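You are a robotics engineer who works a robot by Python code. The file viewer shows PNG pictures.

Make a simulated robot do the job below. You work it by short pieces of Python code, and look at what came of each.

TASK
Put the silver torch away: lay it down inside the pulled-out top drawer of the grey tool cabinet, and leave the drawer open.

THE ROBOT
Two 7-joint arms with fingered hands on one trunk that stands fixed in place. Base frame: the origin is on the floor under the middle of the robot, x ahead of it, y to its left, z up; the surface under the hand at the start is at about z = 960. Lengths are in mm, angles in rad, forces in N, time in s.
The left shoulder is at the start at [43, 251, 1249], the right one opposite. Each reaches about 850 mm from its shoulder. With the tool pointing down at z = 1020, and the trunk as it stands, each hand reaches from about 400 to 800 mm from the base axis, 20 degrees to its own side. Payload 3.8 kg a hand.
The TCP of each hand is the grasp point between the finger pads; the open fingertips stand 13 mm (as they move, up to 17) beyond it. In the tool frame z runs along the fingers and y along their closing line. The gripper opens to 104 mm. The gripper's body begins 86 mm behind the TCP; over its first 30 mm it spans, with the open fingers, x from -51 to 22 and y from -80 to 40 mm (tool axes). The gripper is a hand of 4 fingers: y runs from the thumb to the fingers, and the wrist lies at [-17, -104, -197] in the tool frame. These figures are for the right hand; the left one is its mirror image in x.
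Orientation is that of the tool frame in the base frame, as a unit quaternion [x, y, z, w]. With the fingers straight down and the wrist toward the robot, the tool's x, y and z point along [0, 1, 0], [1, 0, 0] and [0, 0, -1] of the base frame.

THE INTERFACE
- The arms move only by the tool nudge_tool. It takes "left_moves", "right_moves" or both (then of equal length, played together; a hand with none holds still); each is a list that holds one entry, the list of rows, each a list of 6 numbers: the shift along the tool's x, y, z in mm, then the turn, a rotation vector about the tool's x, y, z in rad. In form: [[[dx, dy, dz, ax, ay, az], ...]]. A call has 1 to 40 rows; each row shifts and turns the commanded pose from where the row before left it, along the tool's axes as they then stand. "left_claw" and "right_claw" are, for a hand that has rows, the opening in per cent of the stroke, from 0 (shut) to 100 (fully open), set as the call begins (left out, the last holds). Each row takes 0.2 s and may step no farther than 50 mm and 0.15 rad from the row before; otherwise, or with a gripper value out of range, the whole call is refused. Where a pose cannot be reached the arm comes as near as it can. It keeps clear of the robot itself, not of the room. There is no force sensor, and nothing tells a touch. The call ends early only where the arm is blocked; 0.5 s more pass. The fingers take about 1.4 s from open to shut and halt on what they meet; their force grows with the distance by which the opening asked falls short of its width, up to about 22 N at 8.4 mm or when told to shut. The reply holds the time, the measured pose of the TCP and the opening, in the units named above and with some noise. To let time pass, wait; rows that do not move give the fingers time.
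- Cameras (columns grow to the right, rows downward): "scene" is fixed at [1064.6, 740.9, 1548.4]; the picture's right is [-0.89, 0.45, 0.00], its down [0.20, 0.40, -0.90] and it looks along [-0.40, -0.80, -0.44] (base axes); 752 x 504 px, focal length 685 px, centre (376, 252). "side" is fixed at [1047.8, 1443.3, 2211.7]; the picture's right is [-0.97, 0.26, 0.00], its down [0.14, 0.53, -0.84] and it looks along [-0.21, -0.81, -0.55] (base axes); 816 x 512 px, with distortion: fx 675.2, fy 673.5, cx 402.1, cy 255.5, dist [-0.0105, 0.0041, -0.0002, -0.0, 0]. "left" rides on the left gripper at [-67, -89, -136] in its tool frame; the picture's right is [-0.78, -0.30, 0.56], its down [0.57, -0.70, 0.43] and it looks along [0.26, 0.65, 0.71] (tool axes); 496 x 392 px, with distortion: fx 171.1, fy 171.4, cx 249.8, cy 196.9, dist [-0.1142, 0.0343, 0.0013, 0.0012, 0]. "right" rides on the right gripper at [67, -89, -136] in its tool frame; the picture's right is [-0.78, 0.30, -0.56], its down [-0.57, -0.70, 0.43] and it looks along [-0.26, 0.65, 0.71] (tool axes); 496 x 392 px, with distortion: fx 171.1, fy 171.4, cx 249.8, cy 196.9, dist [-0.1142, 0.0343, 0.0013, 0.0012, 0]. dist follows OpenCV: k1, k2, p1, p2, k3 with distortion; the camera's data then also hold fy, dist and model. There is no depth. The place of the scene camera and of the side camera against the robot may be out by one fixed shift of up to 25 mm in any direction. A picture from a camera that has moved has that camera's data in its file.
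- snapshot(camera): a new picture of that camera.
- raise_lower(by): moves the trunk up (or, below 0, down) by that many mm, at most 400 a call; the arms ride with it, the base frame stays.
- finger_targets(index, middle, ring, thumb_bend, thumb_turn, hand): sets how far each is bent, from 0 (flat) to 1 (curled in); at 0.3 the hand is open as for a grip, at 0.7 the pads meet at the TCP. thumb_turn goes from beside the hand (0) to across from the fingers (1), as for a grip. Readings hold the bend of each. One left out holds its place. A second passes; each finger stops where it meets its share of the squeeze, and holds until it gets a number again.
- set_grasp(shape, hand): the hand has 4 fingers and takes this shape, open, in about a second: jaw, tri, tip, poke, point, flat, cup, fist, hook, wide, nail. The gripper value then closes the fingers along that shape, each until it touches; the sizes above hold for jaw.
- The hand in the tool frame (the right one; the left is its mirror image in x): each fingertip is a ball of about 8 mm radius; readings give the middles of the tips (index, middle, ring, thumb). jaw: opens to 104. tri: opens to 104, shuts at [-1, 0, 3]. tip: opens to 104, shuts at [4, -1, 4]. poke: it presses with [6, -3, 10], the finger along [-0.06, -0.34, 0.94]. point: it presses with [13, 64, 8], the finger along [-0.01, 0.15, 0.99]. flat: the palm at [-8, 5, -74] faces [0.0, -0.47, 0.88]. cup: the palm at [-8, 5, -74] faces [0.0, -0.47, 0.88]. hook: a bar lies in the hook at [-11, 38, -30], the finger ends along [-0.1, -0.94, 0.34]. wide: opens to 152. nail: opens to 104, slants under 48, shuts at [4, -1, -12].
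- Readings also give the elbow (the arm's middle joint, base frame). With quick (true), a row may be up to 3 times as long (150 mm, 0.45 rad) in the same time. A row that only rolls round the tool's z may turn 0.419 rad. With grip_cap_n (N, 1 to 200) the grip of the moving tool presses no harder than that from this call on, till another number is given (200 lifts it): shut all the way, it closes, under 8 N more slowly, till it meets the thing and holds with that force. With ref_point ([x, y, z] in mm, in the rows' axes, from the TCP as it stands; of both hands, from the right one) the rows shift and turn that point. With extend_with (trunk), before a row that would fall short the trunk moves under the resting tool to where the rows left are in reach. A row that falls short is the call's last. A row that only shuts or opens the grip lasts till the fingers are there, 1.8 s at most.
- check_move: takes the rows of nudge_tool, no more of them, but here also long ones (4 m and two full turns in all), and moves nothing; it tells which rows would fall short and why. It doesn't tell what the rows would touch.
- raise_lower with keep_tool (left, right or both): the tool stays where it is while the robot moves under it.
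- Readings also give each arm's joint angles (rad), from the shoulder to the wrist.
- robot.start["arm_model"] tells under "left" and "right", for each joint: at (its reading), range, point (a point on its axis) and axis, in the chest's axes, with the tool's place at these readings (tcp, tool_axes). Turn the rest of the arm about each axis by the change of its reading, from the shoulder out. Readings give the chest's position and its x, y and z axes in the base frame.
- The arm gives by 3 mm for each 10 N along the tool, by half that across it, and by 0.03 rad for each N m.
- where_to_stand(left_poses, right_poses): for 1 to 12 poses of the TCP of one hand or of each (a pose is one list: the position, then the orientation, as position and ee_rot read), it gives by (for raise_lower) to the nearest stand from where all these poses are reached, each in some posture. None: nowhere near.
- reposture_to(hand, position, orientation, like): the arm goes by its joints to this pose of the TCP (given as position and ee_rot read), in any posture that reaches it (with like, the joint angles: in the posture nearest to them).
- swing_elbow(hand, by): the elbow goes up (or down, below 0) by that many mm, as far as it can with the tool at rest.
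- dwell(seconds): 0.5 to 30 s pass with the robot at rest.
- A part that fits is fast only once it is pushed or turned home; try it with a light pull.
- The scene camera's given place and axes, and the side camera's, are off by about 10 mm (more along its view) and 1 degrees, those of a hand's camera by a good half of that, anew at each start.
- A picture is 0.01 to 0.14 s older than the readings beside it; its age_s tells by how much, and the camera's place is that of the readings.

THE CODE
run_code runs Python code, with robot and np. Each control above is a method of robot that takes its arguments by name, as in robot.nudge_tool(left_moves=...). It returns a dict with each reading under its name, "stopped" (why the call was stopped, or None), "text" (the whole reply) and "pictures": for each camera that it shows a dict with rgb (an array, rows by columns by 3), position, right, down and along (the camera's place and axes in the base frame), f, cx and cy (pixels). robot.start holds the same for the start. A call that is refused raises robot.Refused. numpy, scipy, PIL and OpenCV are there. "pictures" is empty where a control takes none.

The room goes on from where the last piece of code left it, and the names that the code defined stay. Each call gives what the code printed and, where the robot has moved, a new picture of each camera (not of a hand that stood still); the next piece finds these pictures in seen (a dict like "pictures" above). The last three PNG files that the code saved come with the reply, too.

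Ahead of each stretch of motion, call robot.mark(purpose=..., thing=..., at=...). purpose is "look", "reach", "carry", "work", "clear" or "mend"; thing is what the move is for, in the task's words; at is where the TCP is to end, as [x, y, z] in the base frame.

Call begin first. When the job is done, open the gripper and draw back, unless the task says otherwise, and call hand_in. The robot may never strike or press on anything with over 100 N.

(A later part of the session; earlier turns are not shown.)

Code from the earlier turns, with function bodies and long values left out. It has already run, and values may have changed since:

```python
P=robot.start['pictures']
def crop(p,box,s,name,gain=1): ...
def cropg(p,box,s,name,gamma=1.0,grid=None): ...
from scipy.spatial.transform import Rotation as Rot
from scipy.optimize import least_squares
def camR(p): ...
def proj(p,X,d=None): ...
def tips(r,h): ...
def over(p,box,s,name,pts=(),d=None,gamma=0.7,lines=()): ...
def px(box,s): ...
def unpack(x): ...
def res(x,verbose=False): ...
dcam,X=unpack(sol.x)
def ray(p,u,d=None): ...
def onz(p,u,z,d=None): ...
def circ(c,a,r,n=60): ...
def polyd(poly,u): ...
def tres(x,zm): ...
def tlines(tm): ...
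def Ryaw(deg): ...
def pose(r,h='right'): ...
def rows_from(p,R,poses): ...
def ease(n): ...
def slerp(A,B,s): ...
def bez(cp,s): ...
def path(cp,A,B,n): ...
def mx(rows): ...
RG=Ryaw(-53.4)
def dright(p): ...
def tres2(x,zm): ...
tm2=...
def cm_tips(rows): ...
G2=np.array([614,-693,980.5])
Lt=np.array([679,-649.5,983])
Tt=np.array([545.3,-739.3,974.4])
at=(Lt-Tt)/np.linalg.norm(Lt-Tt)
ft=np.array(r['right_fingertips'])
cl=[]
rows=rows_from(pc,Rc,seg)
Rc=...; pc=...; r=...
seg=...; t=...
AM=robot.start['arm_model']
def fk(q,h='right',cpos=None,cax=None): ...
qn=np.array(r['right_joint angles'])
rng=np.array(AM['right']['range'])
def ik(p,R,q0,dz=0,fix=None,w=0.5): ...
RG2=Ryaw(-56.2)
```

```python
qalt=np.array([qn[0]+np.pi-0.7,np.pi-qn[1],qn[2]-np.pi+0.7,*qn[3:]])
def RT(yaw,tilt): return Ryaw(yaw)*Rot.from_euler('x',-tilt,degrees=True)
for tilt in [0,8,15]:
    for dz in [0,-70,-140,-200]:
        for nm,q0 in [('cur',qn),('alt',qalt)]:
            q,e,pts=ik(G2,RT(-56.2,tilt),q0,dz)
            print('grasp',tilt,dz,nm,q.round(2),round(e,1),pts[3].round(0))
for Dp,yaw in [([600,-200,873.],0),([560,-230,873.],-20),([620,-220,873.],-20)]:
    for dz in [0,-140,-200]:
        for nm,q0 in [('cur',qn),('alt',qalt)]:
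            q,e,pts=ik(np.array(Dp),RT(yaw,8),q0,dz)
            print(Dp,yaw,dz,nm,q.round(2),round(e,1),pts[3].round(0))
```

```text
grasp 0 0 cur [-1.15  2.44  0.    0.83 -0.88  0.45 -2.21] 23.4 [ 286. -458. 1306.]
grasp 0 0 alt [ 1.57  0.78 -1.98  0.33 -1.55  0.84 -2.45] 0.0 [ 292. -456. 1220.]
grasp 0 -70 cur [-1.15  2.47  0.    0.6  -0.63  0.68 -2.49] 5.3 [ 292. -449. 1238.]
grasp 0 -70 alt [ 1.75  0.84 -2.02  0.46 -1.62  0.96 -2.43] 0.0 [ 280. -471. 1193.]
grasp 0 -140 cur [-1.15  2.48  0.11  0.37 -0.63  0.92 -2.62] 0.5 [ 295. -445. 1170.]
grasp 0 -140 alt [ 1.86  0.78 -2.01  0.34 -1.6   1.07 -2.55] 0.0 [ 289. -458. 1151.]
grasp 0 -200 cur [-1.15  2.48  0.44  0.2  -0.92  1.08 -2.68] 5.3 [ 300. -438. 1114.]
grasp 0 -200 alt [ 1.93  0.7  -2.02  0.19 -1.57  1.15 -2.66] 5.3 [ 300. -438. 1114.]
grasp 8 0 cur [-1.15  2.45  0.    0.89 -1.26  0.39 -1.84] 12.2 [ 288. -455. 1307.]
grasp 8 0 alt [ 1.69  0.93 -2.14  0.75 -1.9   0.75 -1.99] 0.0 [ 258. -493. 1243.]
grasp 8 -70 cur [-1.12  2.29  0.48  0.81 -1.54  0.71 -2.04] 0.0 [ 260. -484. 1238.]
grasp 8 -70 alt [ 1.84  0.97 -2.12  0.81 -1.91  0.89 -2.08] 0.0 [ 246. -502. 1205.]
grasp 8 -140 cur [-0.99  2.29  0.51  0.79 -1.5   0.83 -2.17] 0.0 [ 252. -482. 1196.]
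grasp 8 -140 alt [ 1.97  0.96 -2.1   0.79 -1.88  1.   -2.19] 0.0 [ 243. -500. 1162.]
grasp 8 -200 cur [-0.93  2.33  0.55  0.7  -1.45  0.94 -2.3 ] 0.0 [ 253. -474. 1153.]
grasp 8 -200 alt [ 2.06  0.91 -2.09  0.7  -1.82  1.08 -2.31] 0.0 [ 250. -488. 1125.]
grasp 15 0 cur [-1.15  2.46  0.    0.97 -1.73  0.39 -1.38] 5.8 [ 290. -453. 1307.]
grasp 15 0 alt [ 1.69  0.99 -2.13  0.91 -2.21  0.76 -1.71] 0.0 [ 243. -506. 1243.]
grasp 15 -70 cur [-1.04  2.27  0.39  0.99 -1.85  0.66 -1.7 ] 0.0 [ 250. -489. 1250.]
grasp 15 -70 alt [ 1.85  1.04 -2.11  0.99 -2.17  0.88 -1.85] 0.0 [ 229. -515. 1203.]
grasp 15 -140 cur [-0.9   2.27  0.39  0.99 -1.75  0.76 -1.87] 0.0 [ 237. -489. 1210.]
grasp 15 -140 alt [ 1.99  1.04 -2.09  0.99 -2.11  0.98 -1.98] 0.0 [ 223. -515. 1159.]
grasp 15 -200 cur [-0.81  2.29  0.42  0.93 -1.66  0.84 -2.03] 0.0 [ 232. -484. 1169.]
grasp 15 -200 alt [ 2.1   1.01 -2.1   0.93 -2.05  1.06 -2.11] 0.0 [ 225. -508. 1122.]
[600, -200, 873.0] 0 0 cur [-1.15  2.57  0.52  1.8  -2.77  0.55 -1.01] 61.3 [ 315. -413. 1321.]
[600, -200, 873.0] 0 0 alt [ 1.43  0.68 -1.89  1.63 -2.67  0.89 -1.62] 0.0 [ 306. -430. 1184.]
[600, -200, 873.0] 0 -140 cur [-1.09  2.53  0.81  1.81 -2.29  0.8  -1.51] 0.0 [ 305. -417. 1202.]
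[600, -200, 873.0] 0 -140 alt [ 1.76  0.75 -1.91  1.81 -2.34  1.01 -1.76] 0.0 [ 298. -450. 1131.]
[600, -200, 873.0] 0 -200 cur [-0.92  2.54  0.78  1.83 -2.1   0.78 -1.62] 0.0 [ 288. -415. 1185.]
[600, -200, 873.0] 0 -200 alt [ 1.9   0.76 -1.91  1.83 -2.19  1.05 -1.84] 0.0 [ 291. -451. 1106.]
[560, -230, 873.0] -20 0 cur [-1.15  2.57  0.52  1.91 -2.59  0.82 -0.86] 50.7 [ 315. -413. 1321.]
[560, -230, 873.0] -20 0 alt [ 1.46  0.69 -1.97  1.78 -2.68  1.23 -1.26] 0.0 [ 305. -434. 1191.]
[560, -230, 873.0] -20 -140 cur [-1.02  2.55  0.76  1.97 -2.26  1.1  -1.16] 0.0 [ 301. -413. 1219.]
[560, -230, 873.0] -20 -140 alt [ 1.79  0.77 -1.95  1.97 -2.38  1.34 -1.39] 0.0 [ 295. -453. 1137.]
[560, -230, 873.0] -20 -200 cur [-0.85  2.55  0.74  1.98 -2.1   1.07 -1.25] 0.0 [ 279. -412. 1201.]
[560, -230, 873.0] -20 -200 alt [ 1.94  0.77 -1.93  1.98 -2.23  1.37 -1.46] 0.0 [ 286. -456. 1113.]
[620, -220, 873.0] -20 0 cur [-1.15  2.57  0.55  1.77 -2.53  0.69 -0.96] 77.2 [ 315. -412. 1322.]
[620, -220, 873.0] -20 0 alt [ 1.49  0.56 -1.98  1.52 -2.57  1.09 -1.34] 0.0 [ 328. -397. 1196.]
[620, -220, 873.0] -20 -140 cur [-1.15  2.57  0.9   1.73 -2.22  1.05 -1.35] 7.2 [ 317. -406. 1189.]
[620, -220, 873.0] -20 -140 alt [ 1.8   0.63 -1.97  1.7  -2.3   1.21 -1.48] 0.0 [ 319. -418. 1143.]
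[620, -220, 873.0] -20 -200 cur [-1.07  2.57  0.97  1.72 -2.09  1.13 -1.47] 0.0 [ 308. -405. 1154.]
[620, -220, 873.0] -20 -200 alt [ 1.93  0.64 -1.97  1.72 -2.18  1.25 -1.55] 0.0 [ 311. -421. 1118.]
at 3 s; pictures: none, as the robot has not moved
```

```python
def window(p,R,dz):
    ok=[];q=qn.copy()
    for q1 in np.arange(-1.14,0.3,0.06):
        q,e,pts=ik(p,R,q if ok else qn,dz,(0,q1),w=0.05)
        if e<0.5 and abs(q[0]-q1)<.02: ok.append(np.r_[q,pts[3]])
        elif ok: break
    return None if not ok else (ok[0][:2].round(2).tolist(),ok[-1][:2].round(2).tolist(),len(ok),ok[len(ok)//2].round(1).tolist())
for dz in [-130,-160,-190]:
    print(dz,'grasp',window(G2,RT(-56.2,8),dz))
    for Dp in [[480,-200,872],[520,-195,872],[560,-195,872]]:
        print(dz,Dp,window(np.array(Dp,float),RT(0,8),dz))
ql=np.array(r['left_joint angles']); pl,Rl=pose(r,'left')
for dz in [-130,-160,-190]:
    cp=np.array(r['chest position'])+[0,0,dz]
    def f(q):
        a,B,_=fk(q,'left',cpos=cp); return np.r_[a-pl,200*Rot.from_matrix(B@Rl.as_matrix().T).as_rotvec(),0.5*(q-ql)]
    s=least_squares(f,ql,bounds=(rng[:,0],rng[:,1])); print('left',dz,s.x.round(2),np.linalg.norm(s.fun[:6]).round(1),fk(s.x,'left',cpos=cp)[2][3].round(0))
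```

```text
-130 grasp ([-1.14, 2.19], [-0.96, 2.37], 4, [-1.0, 2.3, 0.6, 0.8, -1.6, 0.8, -2.1, 251.1, -485.7, 1199.1])
-130 [480, -200, 872] ([-1.14, 2.31], [-0.9, 2.5], 5, [-1.0, 2.4, 0.7, 2.3, -2.5, 1.1, -1.2, 274.6, -456.0, 1215.4])
-130 [520, -195, 872] ([-1.14, 2.38], [-0.96, 2.52], 4, [-1.0, 2.5, 0.7, 2.1, -2.5, 0.9, -1.3, 288.2, -435.9, 1222.4])
-130 [560, -195, 872] ([-1.14, 2.45], [-1.02, 2.54], 3, [-1.1, 2.5, 0.8, 2.0, -2.4, 0.9, -1.4, 298.1, -428.7, 1210.8])
-160 grasp ([-1.14, 2.19], [-0.9, 2.48], 5, [-1.0, 2.3, 0.7, 0.8, -1.6, 0.9, -2.2, 247.6, -488.3, 1170.4])
-160 [480, -200, 872] ([-1.14, 2.26], [-0.78, 2.52], 7, [-1.0, 2.4, 0.8, 2.3, -2.4, 1.1, -1.3, 262.1, -463.9, 1196.4])
-160 [520, -195, 872] ([-1.14, 2.33], [-0.84, 2.55], 6, [-1.0, 2.4, 0.8, 2.1, -2.4, 1.0, -1.4, 276.8, -443.0, 1204.8])
-160 [560, -195, 872] ([-1.14, 2.4], [-0.91, 2.57], 5, [-1.0, 2.5, 0.8, 2.0, -2.3, 0.9, -1.5, 288.7, -433.9, 1194.8])
-190 grasp ([-1.14, 2.21], [-0.9, 2.37], 5, [-1.0, 2.3, 0.8, 0.7, -1.7, 1.0, -2.3, 248.8, -486.0, 1143.9])
-190 [480, -200, 872] ([-1.14, 2.22], [-0.66, 2.55], 9, [-0.9, 2.3, 0.8, 2.3, -2.3, 1.1, -1.4, 250.2, -469.9, 1177.0])
-190 [520, -195, 872] ([-1.14, 2.29], [-0.78, 2.52], 7, [-1.0, 2.4, 0.9, 2.2, -2.3, 1.0, -1.5, 266.2, -457.0, 1171.3])
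-190 [560, -195, 872] ([-1.14, 2.36], [-0.84, 2.55], 6, [-1.0, 2.5, 0.9, 2.0, -2.2, 0.9, -1.5, 279.3, -437.7, 1178.3])
left -130 [ 2.16 -0.02 -1.36  1.17 -1.77  1.72 -1.99] 0.0 [ 320.  218. 1285.]
left -160 [ 2.21 -0.06 -1.33  1.05 -1.75  1.74 -2.06] 0.0 [ 310.  205. 1268.]
left -190 [ 2.26 -0.11 -1.32  0.91 -1.74  1.76 -2.15] 0.0 [ 297.  189. 1251.]
at 3 s; pictures: none, as the robot has not moved
```

```python
robot.mark(purpose='reach',thing='silver torch',at=G2.tolist())
r=robot.raise_lower(by=-180,keep_tool='both'); print(r['text'])
```

```text
time_s: 6.7
left_position: [517.9, -58.1, 1206.3]
left_ee_rot: [0.708, 0.707, 0.0, -0.001]
left_width: 103.6
left_shape: jaw
left_bend: [0.3, 0.3, 0.3, 0.3, 0.98]
left_fingertips: [[-11.3, 59.3, 2.9], [10.4, 60.0, 3.1], [34.9, 60.0, 0.1], [0.1, -60.3, 0.8]]
left_joint angles: [2.388, -0.014, -1.251, 1.211, -1.717, 1.857, -1.943]
left_elbow: [352.3, 218.0, 1263.2]
right_position: [559.2, -668.4, 1045.3]
right_ee_rot: [0.95, 0.314, 0.003, -0.001]
right_width: 71.1
right_shape: jaw
right_bend: [0.42, 0.42, 0.42, 0.43, 0.99]
right_fingertips: [[11.0, 44.2, 4.3], [-11.0, 44.2, 4.0], [-33.5, 44.2, 0.2], [0.0, -44.5, 3.1]]
right_joint angles: [-0.246, 2.058, 0.438, 1.211, -1.623, 1.222, -2.269]
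right_elbow: [190.8, -529.3, 1203.2]
trunk travel left (down, up): [-220.0, 536.0]
chest position: [80.0, -2.8, 1071.7]
chest axes: [[0.9791, 0.0003, -0.2034], [0.0, 1.0, 0.0019], [0.2034, -0.0019, 0.9791]]
at 7 s; pictures: scene, side
```

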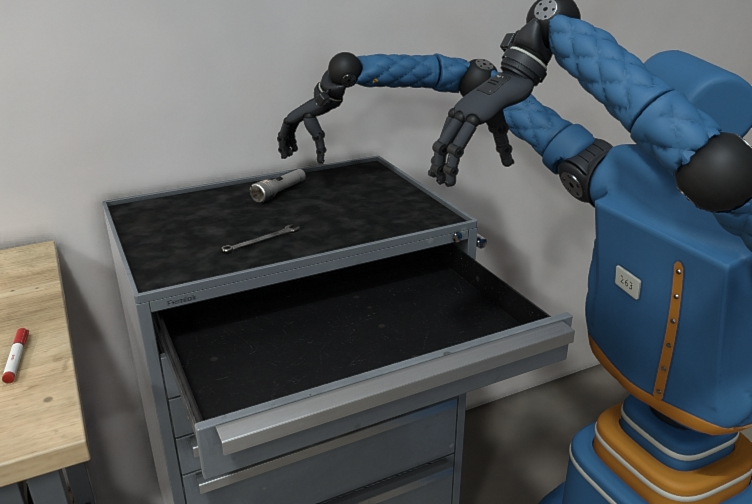

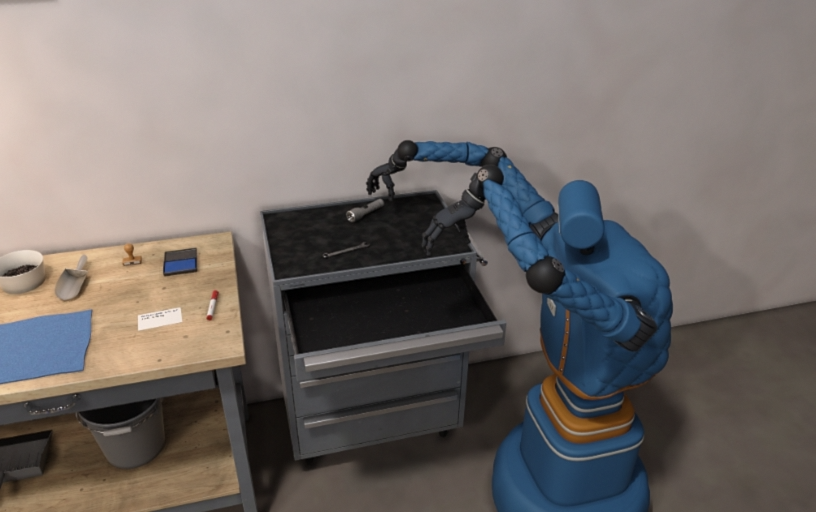

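```python
S3=robot.snapshot(camera='right')['pictures']['right']
over(S3,(150,140,310,310),6,'c.png',d=dright(S3),lines=tlines(tm2),pts=tips(r,'right'))
t0,t=cm_tips([[0]*6]); print(t); print(tips(r,'right').round(1))
for ax in range(3):
    v=[0]*6; v[ax]=-200
    t1,t=cm_tips([v]); print(ax,None if t1 is None else ((t0-t1).mean(0)/200).round(4))
for tilt in [0,4]:
    RG2=RT(-56.2,tilt)
    seg=path([pc,G2+[0,0,62],G2+[0,0,52],G2],Rc,RG2,7)
    t1,t=cm_tips(rows_from(pc,Rc,seg)); print(tilt,t)
    for Dp,yaw in [([560,-190,873.],0),([600,-190,873.],0),([600,-190,873.],-20),([640,-190,873.],0)]:
        Dp=np.array(Dp); RD=RT(yaw,tilt)
        seg3=path([G2,G2+[0,0,130],Dp+[0,-20,260],Dp+[0,0,30]],RG2,RD,19)
        seg4=path([Dp+[0,0,30],Dp],RD,RD,3)
        print('  ',Dp,yaw,cm_tips(rows_from(pc,Rc,seg+seg3+seg4))[1].split('\n')[0])
```

```text
every row is in reach
right fingertips at the last pose, as now bent (base frame): [[595.0, -698.0, 1040.0], [577.0, -711.0, 1040.0], [559.0, -724.0, 1044.0], [533.0, -633.0, 1041.0]]
[[ 594.4 -697.3 1041.1]
 [ 576.7 -710.4 1041.2]
 [ 558.6 -723.9 1044.9]
 [ 532.7 -632.7 1042.2]]
0 [0.8025 0.5962 0.005 ]
1 [ 0.595 -0.8    0.005]
2 [ 0.0025  0.     -1.    ]
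0 every row is in reach
right fingertips at the last pose, as now bent (base frame): [[648.0, -723.0, 977.0], [630.0, -735.0, 977.0], [611.0, -748.0, 981.0], [589.0, -655.0, 978.0]]
   [ 560. -190.  873.] 0 every row is in reach
   [ 600. -190.  873.] 0 every row is in reach
   [ 600. -190.  873.] -20 every row is in reach
   [ 640. -190.  873.] 0 every row is in reach
4 every row is in reach
right fingertips at the last pose, as now bent (base frame): [[648.0, -723.0, 980.0], [630.0, -735.0, 980.0], [611.0, -747.0, 984.0], [589.0, -655.0, 975.0]]
   [ 560. -190.  873.] 0 every row is in reach
   [ 600. -190.  873.] 0 every row is in reach
   [ 600. -190.  873.] -20 every row is in reach
   [ 640. -190.  873.] 0 every row is in reach
at 7 s; pictures: scene, side, c.png
```

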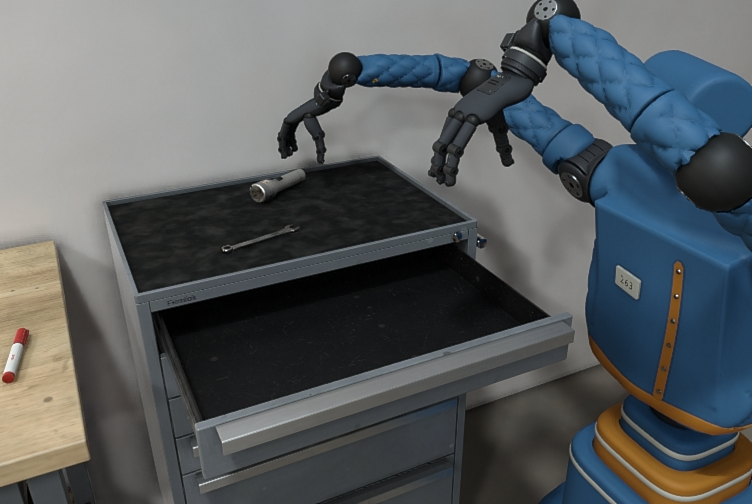

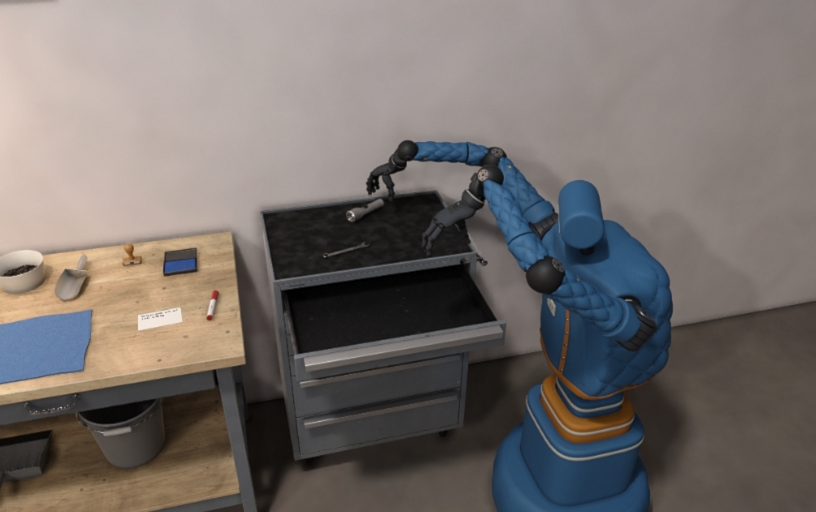

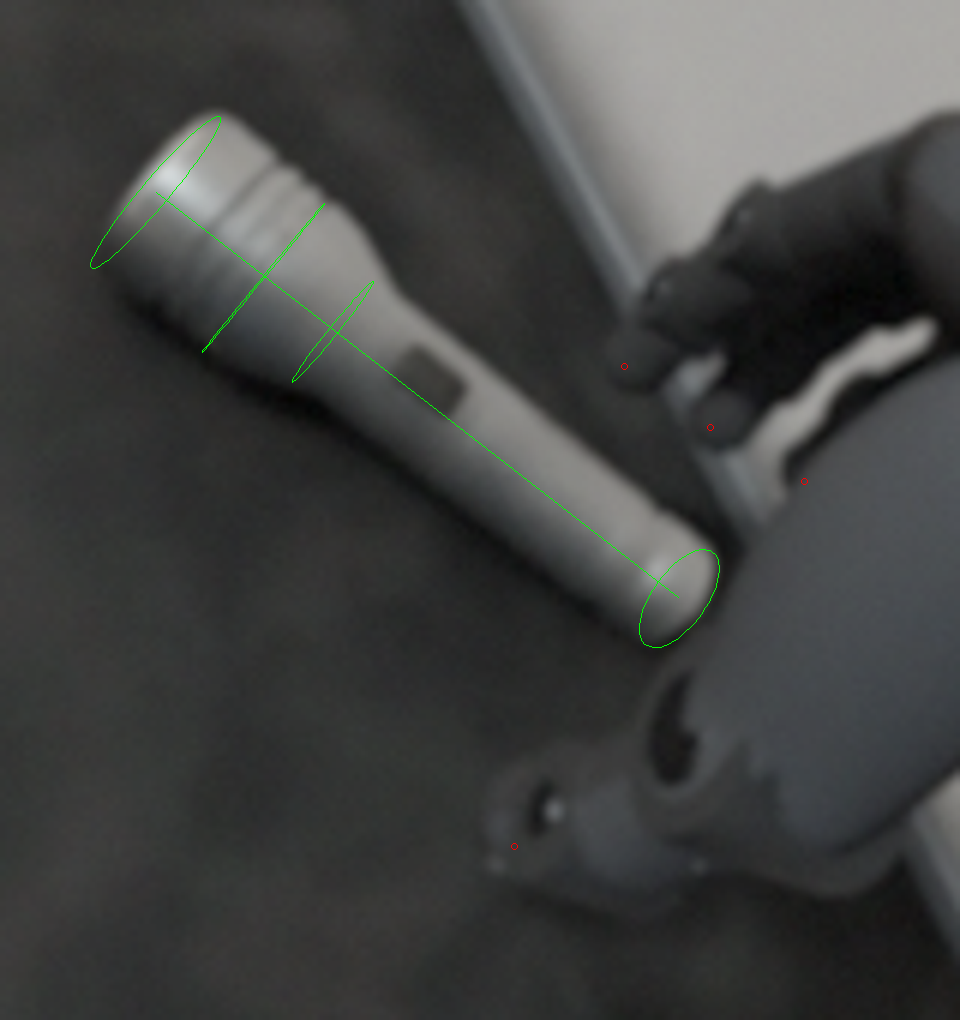

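```python
pc=np.array([559.6,-669.0,1044.2]); Rc=RG
G2=np.array([614,-693,977.]); RG2=RT(-56.2,0)
seg=path([pc,G2+[0,0,66],G2+[0,0,54],G2],Rc,RG2,7)
robot.mark(purpose='reach',thing='silver torch',at=G2.tolist())
r=robot.nudge_tool(right_moves=[rows_from(pc,Rc,seg)]); print(r['text']); pc,Rc=G2.copy(),RG2
S4={c:robot.snapshot(camera=c)['pictures'][c] for c in ['scene','right']}
over(S4['scene'],(230,125,340,215),9,'a.png',d=dcam['scene'],lines=tlines(tm2),pts=tips(r,'right'))
over(S4['right'],(130,120,330,320),5,'c.png',d=dright(S4['right']),lines=tlines(tm2),pts=tips(r,'right'))
```

```text
time_s: 8.5
left_position: [517.8, -57.9, 1206.2]
left_ee_rot: [0.708, 0.707, 0.0, -0.001]
left_width: 103.6
left_shape: jaw
left_bend: [0.3, 0.3, 0.3, 0.3, 0.98]
left_fingertips: [[-11.3, 59.3, 2.9], [10.4, 60.0, 3.1], [34.9, 60.0, 0.1], [0.1, -60.3, 0.8]]
left_joint angles: [2.388, -0.014, -1.251, 1.213, -1.717, 1.859, -1.941]
left_elbow: [352.3, 218.0, 1263.2]
right_position: [614.2, -693.9, 976.8]
right_ee_rot: [0.957, 0.291, 0.0, -0.001]
right_width: 71.1
right_shape: jaw
right_bend: [0.42, 0.42, 0.42, 0.43, 0.99]
right_fingertips: [[11.0, 44.2, 4.3], [-11.0, 44.2, 4.0], [-33.5, 44.2, 0.2], [0.0, -44.5, 3.1]]
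right_joint angles: [-0.635, 2.187, 0.497, 0.906, -1.457, 1.023, -2.302]
right_elbow: [257.2, -503.5, 1184.9]
right joints allow a turn about the tool's z of: [0.698, -0.349]
trunk travel left (down, up): [-220.0, 536.0]
chest position: [80.1, -2.7, 1071.7]
chest axes: [[0.9791, 0.0005, -0.2035], [-0.0001, 1.0, 0.0019], [0.2035, -0.0018, 0.9791]]
at 8 s; pictures: scene, right, side, a.png, c.png
```

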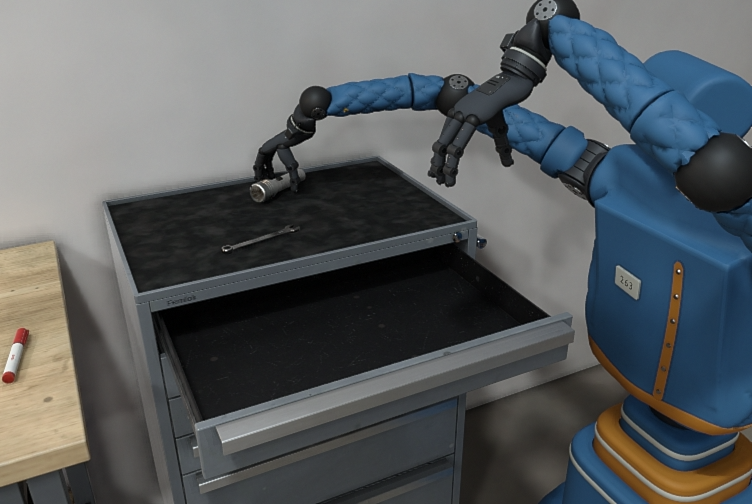

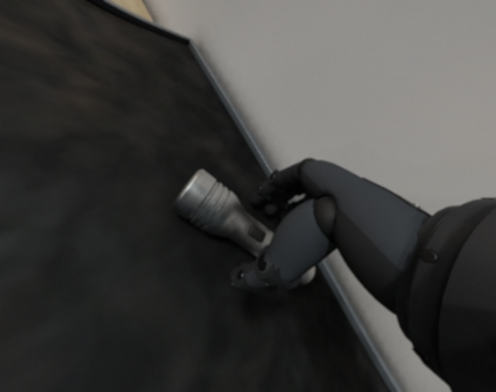

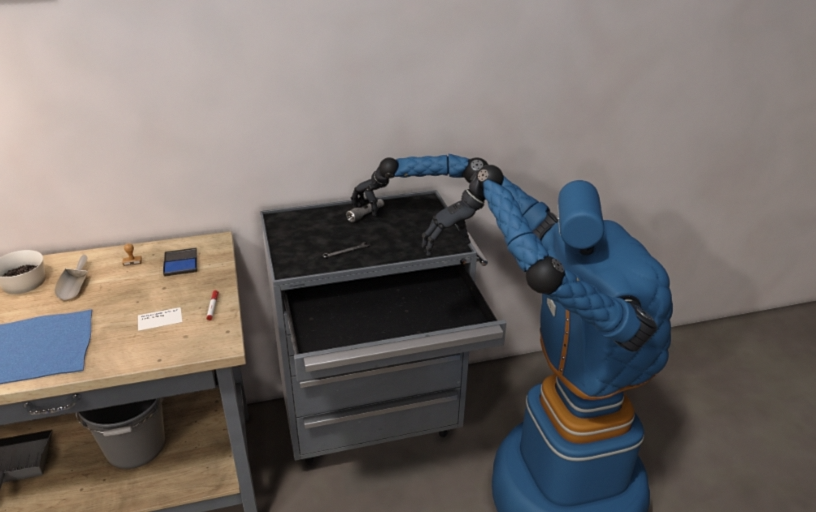

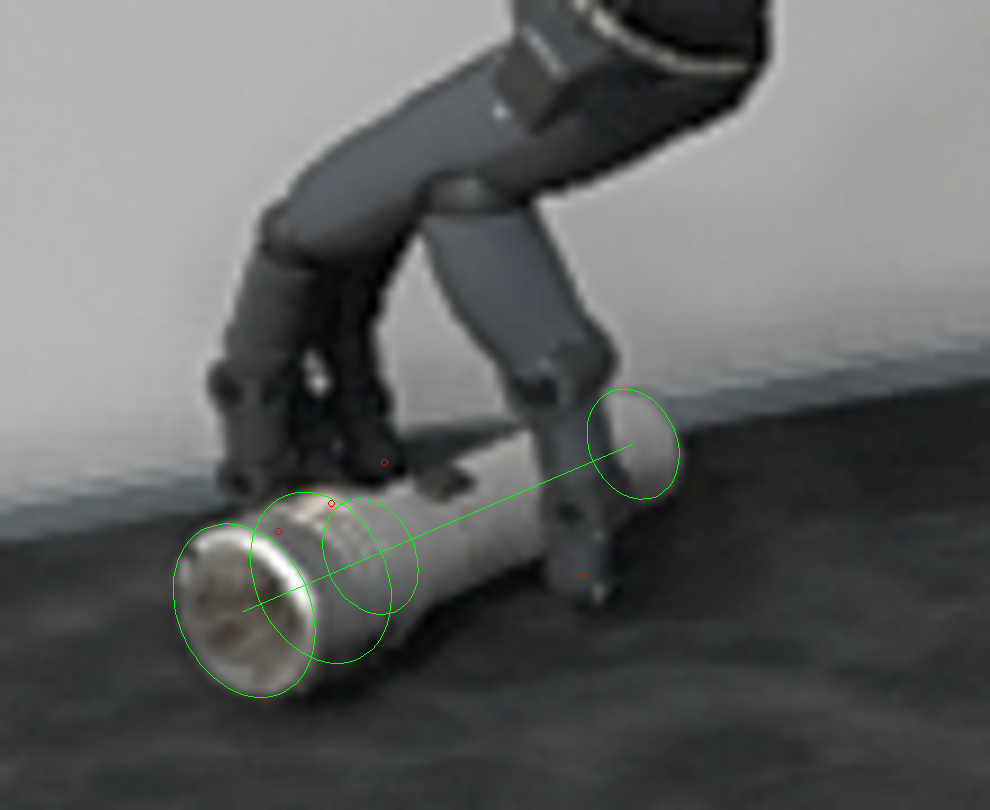

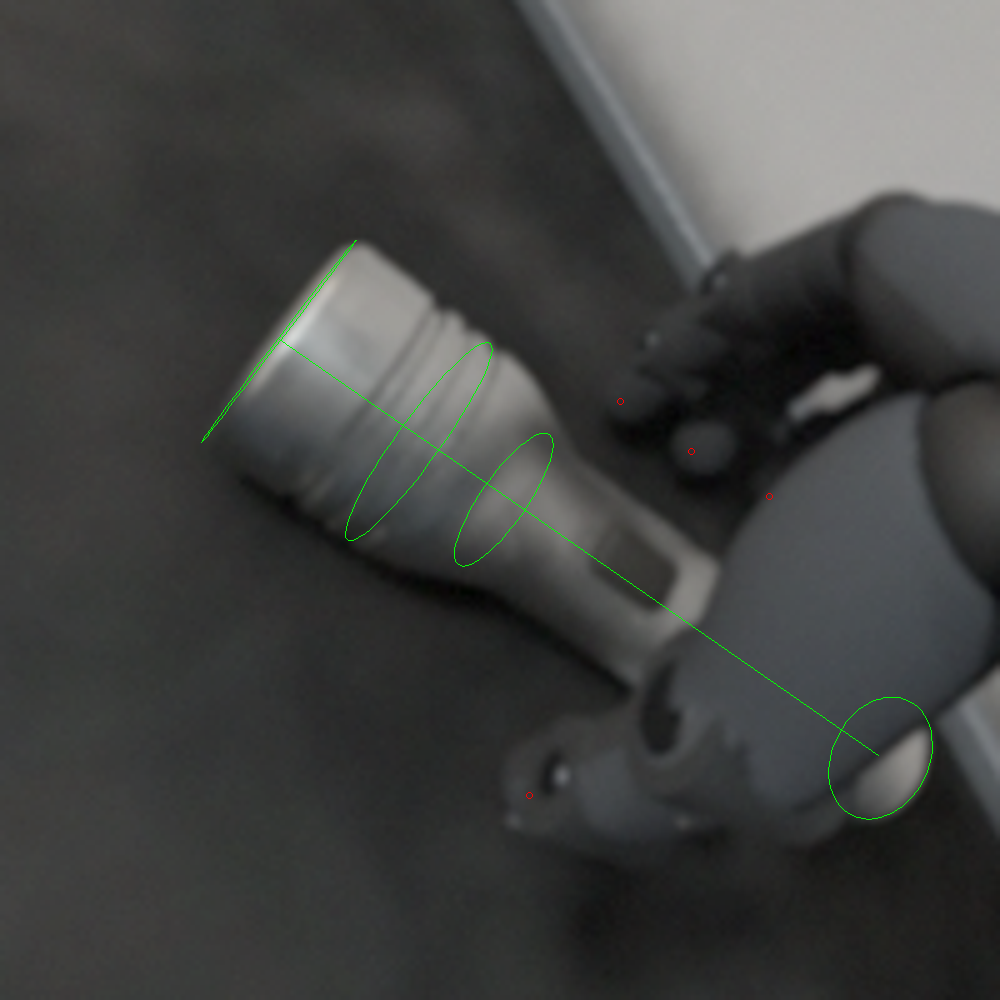

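```python
r=robot.nudge_tool(right_moves=[[[0,0,0,0,0,0]]],right_claw=0); print(r['text'])
S5={c:robot.snapshot(camera=c)['pictures'][c] for c in ['scene','right']}
over(S5['scene'],(230,125,340,215),9,'a.png',d=dcam['scene'],lines=tlines(tm2),pts=tips(r,'right'))
over(S5['right'],(130,120,330,320),5,'c.png',d=dright(S5['right']),lines=tlines(tm2),pts=tips(r,'right'))
```

```text
time_s: 11.6
left_position: [518.0, -58.2, 1205.9]
left_ee_rot: [0.708, 0.707, 0.0, -0.001]
left_width: 103.6
left_shape: jaw
left_bend: [0.3, 0.3, 0.3, 0.3, 0.98]
left_fingertips: [[-11.3, 59.3, 2.9], [10.4, 60.0, 3.1], [34.9, 60.0, 0.1], [0.1, -60.3, 0.8]]
left_joint angles: [2.388, -0.012, -1.251, 1.215, -1.717, 1.859, -1.941]
left_elbow: [352.3, 218.0, 1263.2]
right_position: [614.0, -693.1, 977.1]
right_ee_rot: [0.957, 0.291, 0.0, -0.001]
right_width: 18.7
right_shape: jaw
right_bend: [0.65, 0.65, 0.64, 0.6, 1.0]
right_fingertips: [[8.5, 14.8, 4.5], [-11.4, 15.1, 3.4], [-31.4, 16.7, -0.3], [-0.1, -22.4, 2.7]]
right_joint angles: [-0.637, 2.19, 0.499, 0.904, -1.456, 1.025, -2.304]
right_elbow: [258.4, -504.7, 1182.9]
right joints allow a turn about the tool's z of: [0.698, -0.349]
trunk travel left (down, up): [-220.0, 536.0]
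chest position: [80.4, -2.9, 1071.7]
chest axes: [[0.979, 0.0004, -0.2038], [0.0, 1.0, 0.0021], [0.2038, -0.0021, 0.979]]
at 12 s; pictures: scene, right, side, a.png, c.png
```

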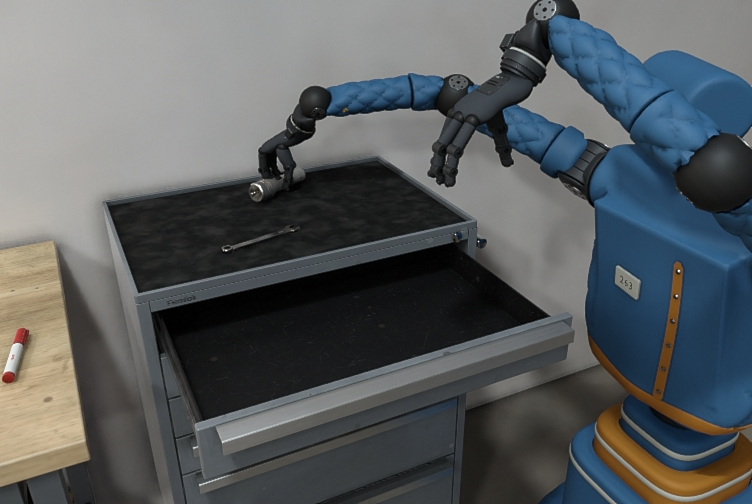

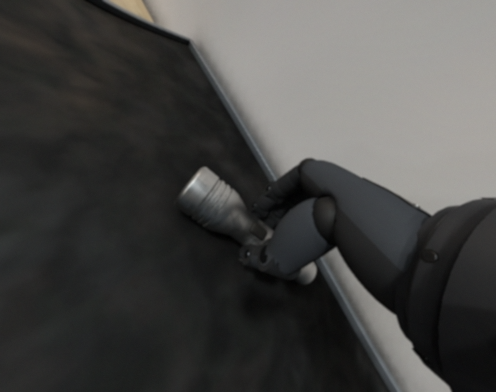

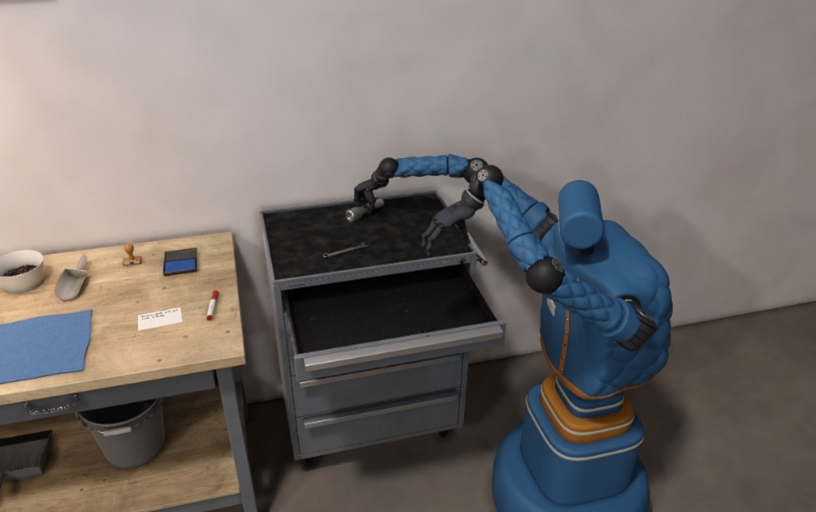

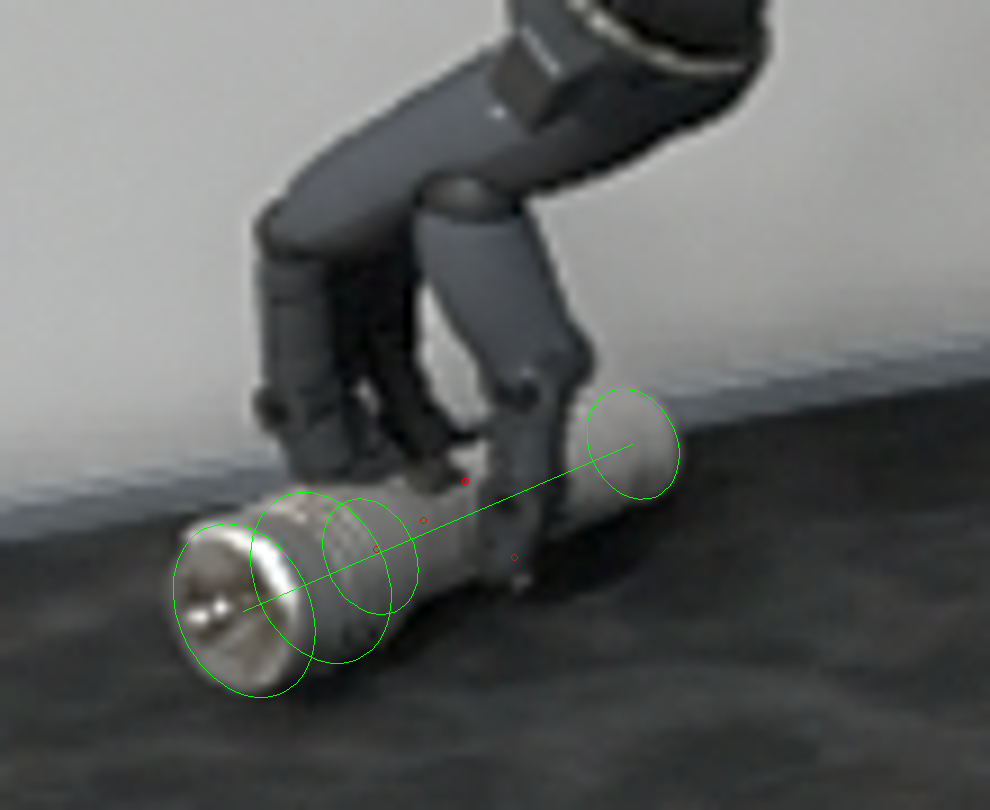

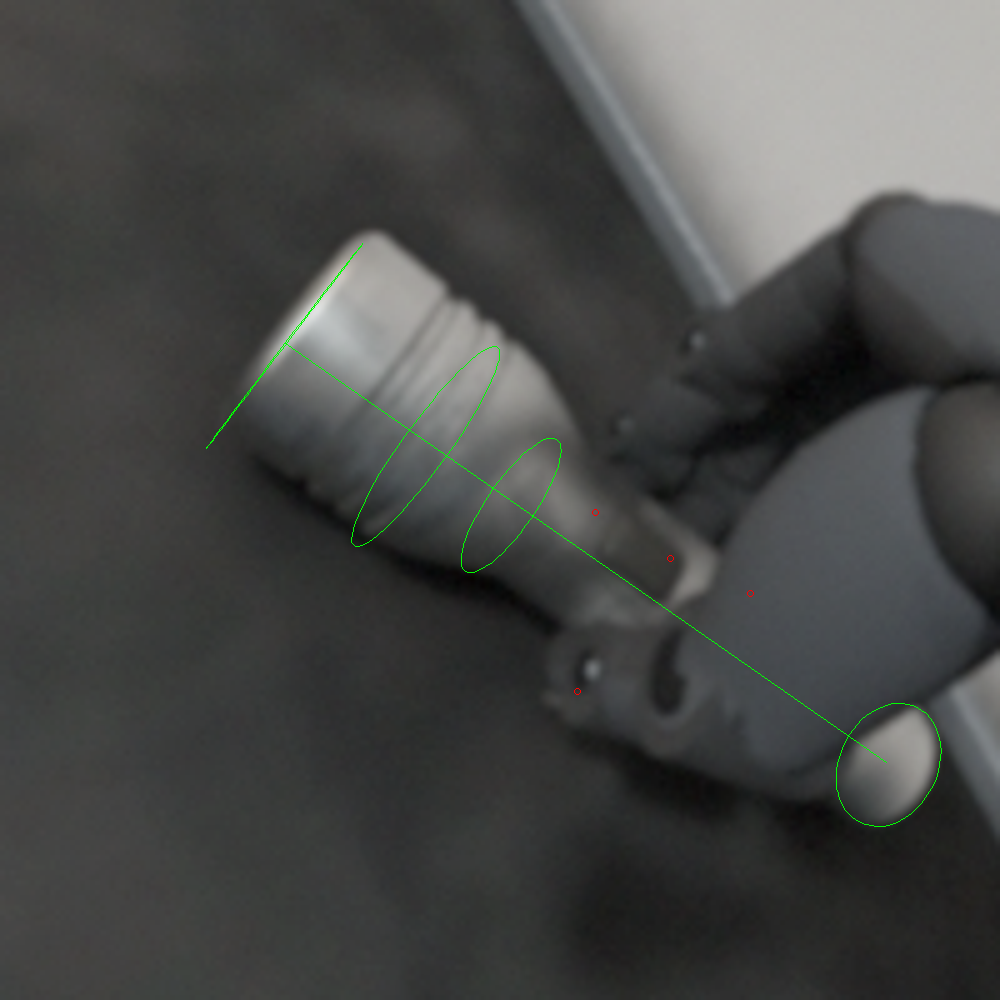

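```python
Dp=np.array([600,-190,869.]); RD=RT(0,0)
robot.mark(purpose='carry',thing='silver torch',at=Dp.tolist())
up=G2+[0,12,52]
seg=path([G2,G2+[0,0,35],up],Rc,Rc,4)
r=robot.nudge_tool(right_moves=[rows_from(pc,Rc,seg)]); print(r['text']); pc=up.copy()
S6={c:robot.snapshot(camera=c)['pictures'][c] for c in ['scene','right']}
pG,RGm=np.array([614.0,-693.1,977.1]),Rot.from_quat([0.957,0.291,0,-0.001])
def carried(r):
    p,R=pose(r); f=lambda v:p+R.apply(RGm.inv().apply(v-pG)); return np.r_[f(tm2[:3]),f(tm2[3:6]),tm2[6:]]
over(S6['scene'],(230,105,340,195),9,'a.png',d=dcam['scene'],lines=tlines(carried(r)),pts=tips(r,'right'))
over(S6['right'],(130,120,330,320),5,'c.png',d=dright(S6['right']),lines=tlines(carried(r)),pts=tips(r,'right'))
```

```text
time_s: 12.9
left_position: [518.2, -58.2, 1205.8]
left_ee_rot: [0.708, 0.707, 0.0, -0.001]
left_width: 103.6
left_shape: jaw
left_bend: [0.3, 0.3, 0.3, 0.3, 0.98]
left_fingertips: [[-11.3, 59.3, 2.9], [10.4, 60.0, 3.1], [34.9, 60.0, 0.1], [0.1, -60.3, 0.8]]
left_joint angles: [2.395, -0.016, -1.25, 1.208, -1.716, 1.861, -1.944]
left_elbow: [350.6, 214.7, 1261.3]
right_position: [614.8, -680.6, 1028.5]
right_ee_rot: [0.957, 0.291, -0.001, -0.001]
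right_width: 18.6
right_shape: jaw
right_bend: [0.65, 0.65, 0.64, 0.6, 1.0]
right_fingertips: [[8.5, 14.8, 4.5], [-11.4, 15.1, 3.4], [-31.4, 16.7, -0.3], [-0.1, -22.4, 2.7]]
right_joint angles: [-0.567, 2.229, 0.539, 0.866, -1.452, 1.138, -2.349]
right_elbow: [257.7, -498.7, 1197.9]
right joints allow a turn about the tool's z of: [0.524, -0.349]
trunk travel left (down, up): [-220.0, 536.0]
chest position: [81.5, -2.4, 1069.6]
chest axes: [[0.9786, 0.0004, -0.2059], [0.0, 1.0, 0.0021], [0.2059, -0.002, 0.9786]]
at 13 s; pictures: scene, right, side, a.png, c.png
```

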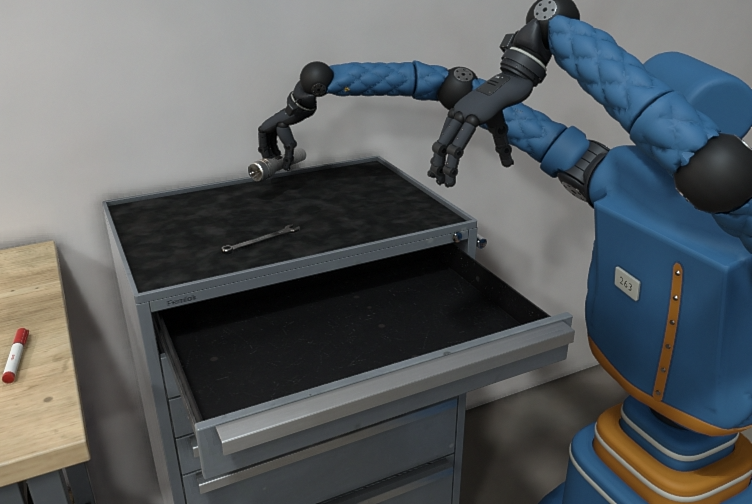

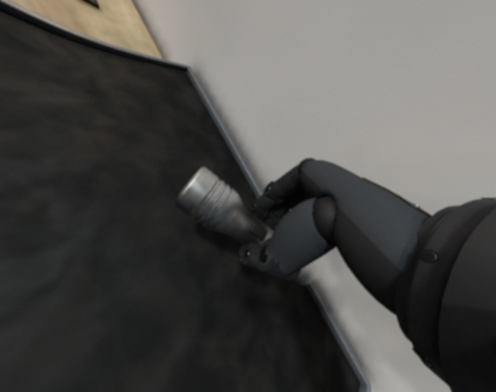

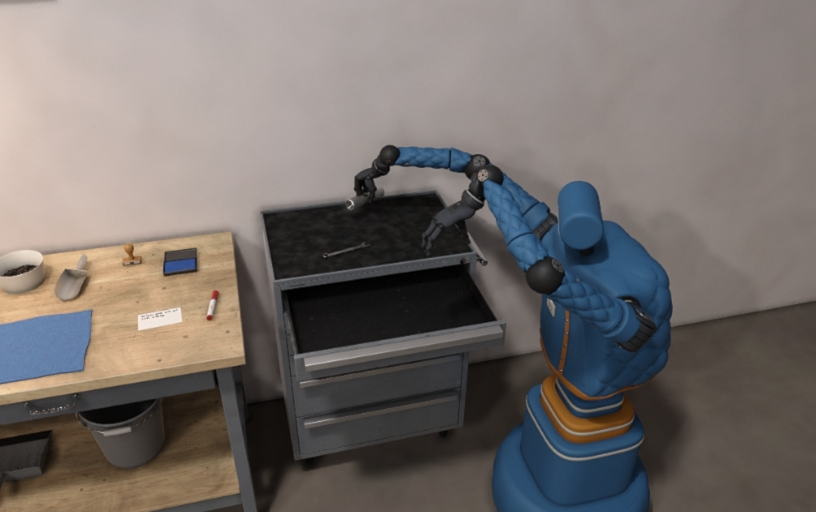

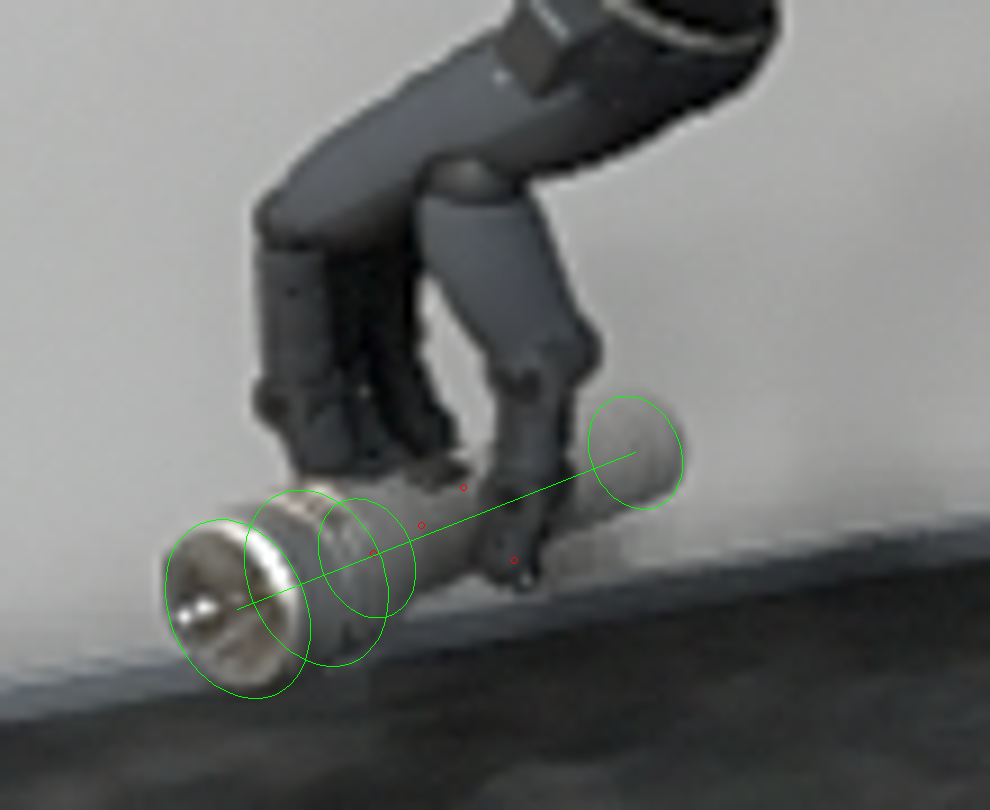

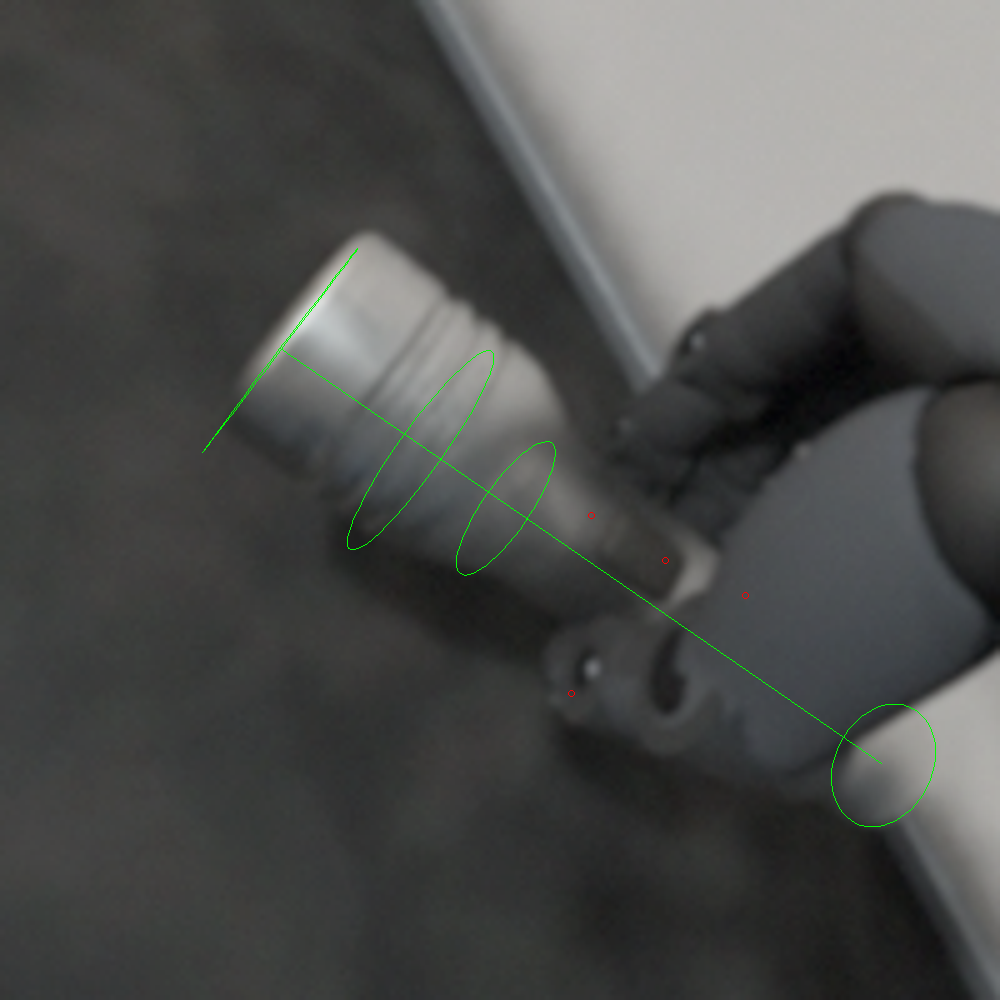

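```python
Dp=np.array([610,-187,869.]); hov=Dp+[0,0,25]
cp=[pc,[612,-480,1055],[610,-187,1075],[610,-187,1020],hov]
seg=path(cp,Rc,RD,19)
rows=rows_from(pc,Rc,seg); print(mx(rows))
loc=RGm.inv().apply(np.linspace(tm2[:3],tm2[3:6],12)-pG); rad=np.r_[[22]*4,[15]*8]
LH=np.r_[tips(r,'left'),[P['left']['position']],pose(r,'left')[0]+pose(r,'left')[1].apply([[17,-104,-197],[10,-20,-100]])]
c1=[];c2=[]
for q,S in seg:
    w=q+S.apply(loc); d=np.hypot(np.maximum(w[:,1]+334,0),np.maximum(w[:,2]-969,0))-rad; c1.append(d.min().round())
    RH=q+S.apply([[67,-89,-136],[-17,-104,-197],[-17,-130,-240],[0,0,-100]]); c2.append(np.linalg.norm(RH[:,None]-LH[None],axis=2).min().round())
print(np.array(c1),np.array(c2))
t=cm_tips(rows+[[0,0,25,0,0,0]])[1]; print(t)
if t.startswith('every row') and min(c1)>25 and min(c2)>90:
    robot.mark(purpose='carry',thing='silver torch',at=Dp.tolist())
    r=robot.nudge_tool(right_moves=[rows]); print(r['text']); pc,Rc=hov.copy(),RD
```

```text
(np.float64(43.2), np.float64(0.071))
[43. 45. 48. 51. 54. 57. 60. 62. 63. 62. 58. 51. 40. 37. 41. 47. 48. 48.
 48.] [464. 448. 427. 402. 374. 343. 311. 273. 234. 194. 157. 124. 100.  95.
 112. 137. 148. 157. 164.]
every row is in reach
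right fingertips at the last pose, as now bent (base frame): [[626.0, -179.0, 865.0], [626.0, -198.0, 865.0], [627.0, -218.0, 869.0], [589.0, -187.0, 865.0]]
time_s: 17.3
left_position: [517.9, -58.0, 1205.9]
left_ee_rot: [0.708, 0.707, 0.0, -0.001]
left_width: 103.6
left_shape: jaw
left_bend: [0.3, 0.3, 0.3, 0.3, 0.98]
left_fingertips: [[-11.3, 59.3, 2.9], [10.4, 60.0, 3.1], [34.9, 60.0, 0.1], [0.1, -60.3, 0.8]]
left_joint angles: [2.402, -0.021, -1.248, 1.199, -1.714, 1.864, -1.946]
left_elbow: [354.5, 214.9, 1259.8]
right_position: [610.6, -187.2, 895.4]
right_ee_rot: [0.706, 0.708, 0.0, 0.0]
right_width: 18.1
right_shape: jaw
right_bend: [0.65, 0.65, 0.64, 0.6, 1.0]
right_fingertips: [[8.5, 14.8, 4.5], [-11.4, 15.1, 3.4], [-31.4, 16.7, -0.3], [0.4, -21.2, 2.1]]
right_joint angles: [-0.836, 2.461, 0.979, 1.904, -1.925, 0.984, -1.784]
right_elbow: [334.8, -435.1, 1184.8]
right joints allow a turn about the tool's z of: [0.524, -0.698]
trunk travel left (down, up): [-220.0, 536.0]
chest position: [80.7, -2.0, 1068.2]
chest axes: [[0.9781, 0.0002, -0.208], [0.0, 1.0, 0.001], [0.208, -0.001, 0.9781]]
at 17 s; pictures: scene, right, side
```

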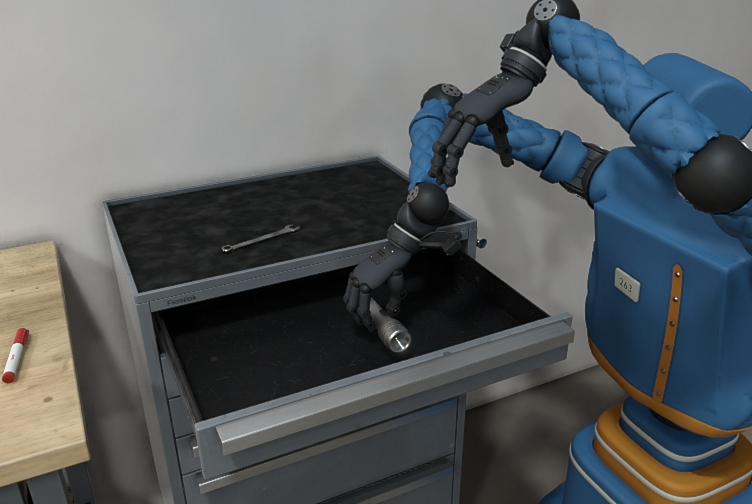

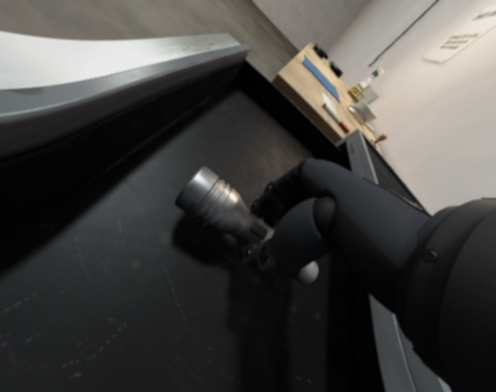

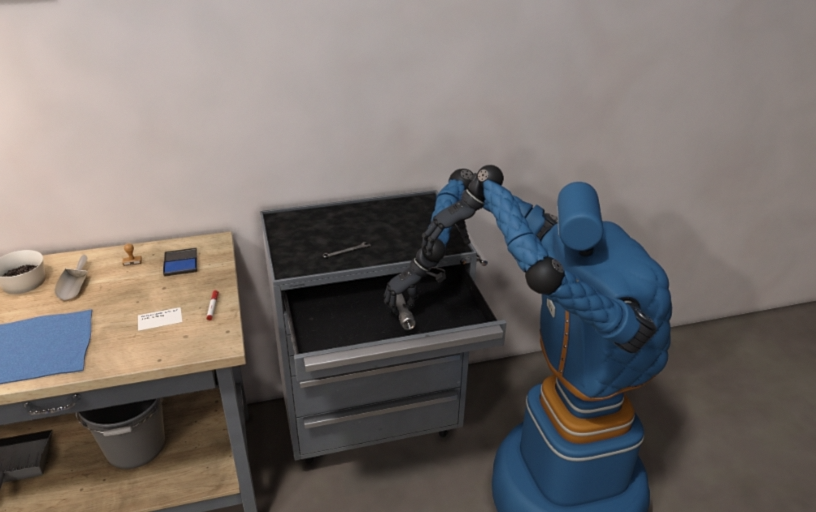

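```python
S7={c:robot.snapshot(camera=c)['pictures'][c] for c in ['scene','right','left']}
fc=X['fc']
ln=[np.linspace(fc,[400,fc[1],fc[2]],40),np.linspace(fc,[fc[0],-334,fc[2]],30)]
over(S7['right'],(0,20,400,392),3,'c.png',d=dright(S7['right']),lines=ln+tlines(carried(r)),pts=[X[k] for k in ['s1','s2','s3','s4','E','A']],gamma=0.45)
over(S7['scene'],(320,260,450,380),8,'a.png',d=dcam['scene'],lines=tlines(carried(r)),pts=tips(r,'right'),gamma=0.5)
```

```text
at 17 s; pictures: c.png, a.png
```

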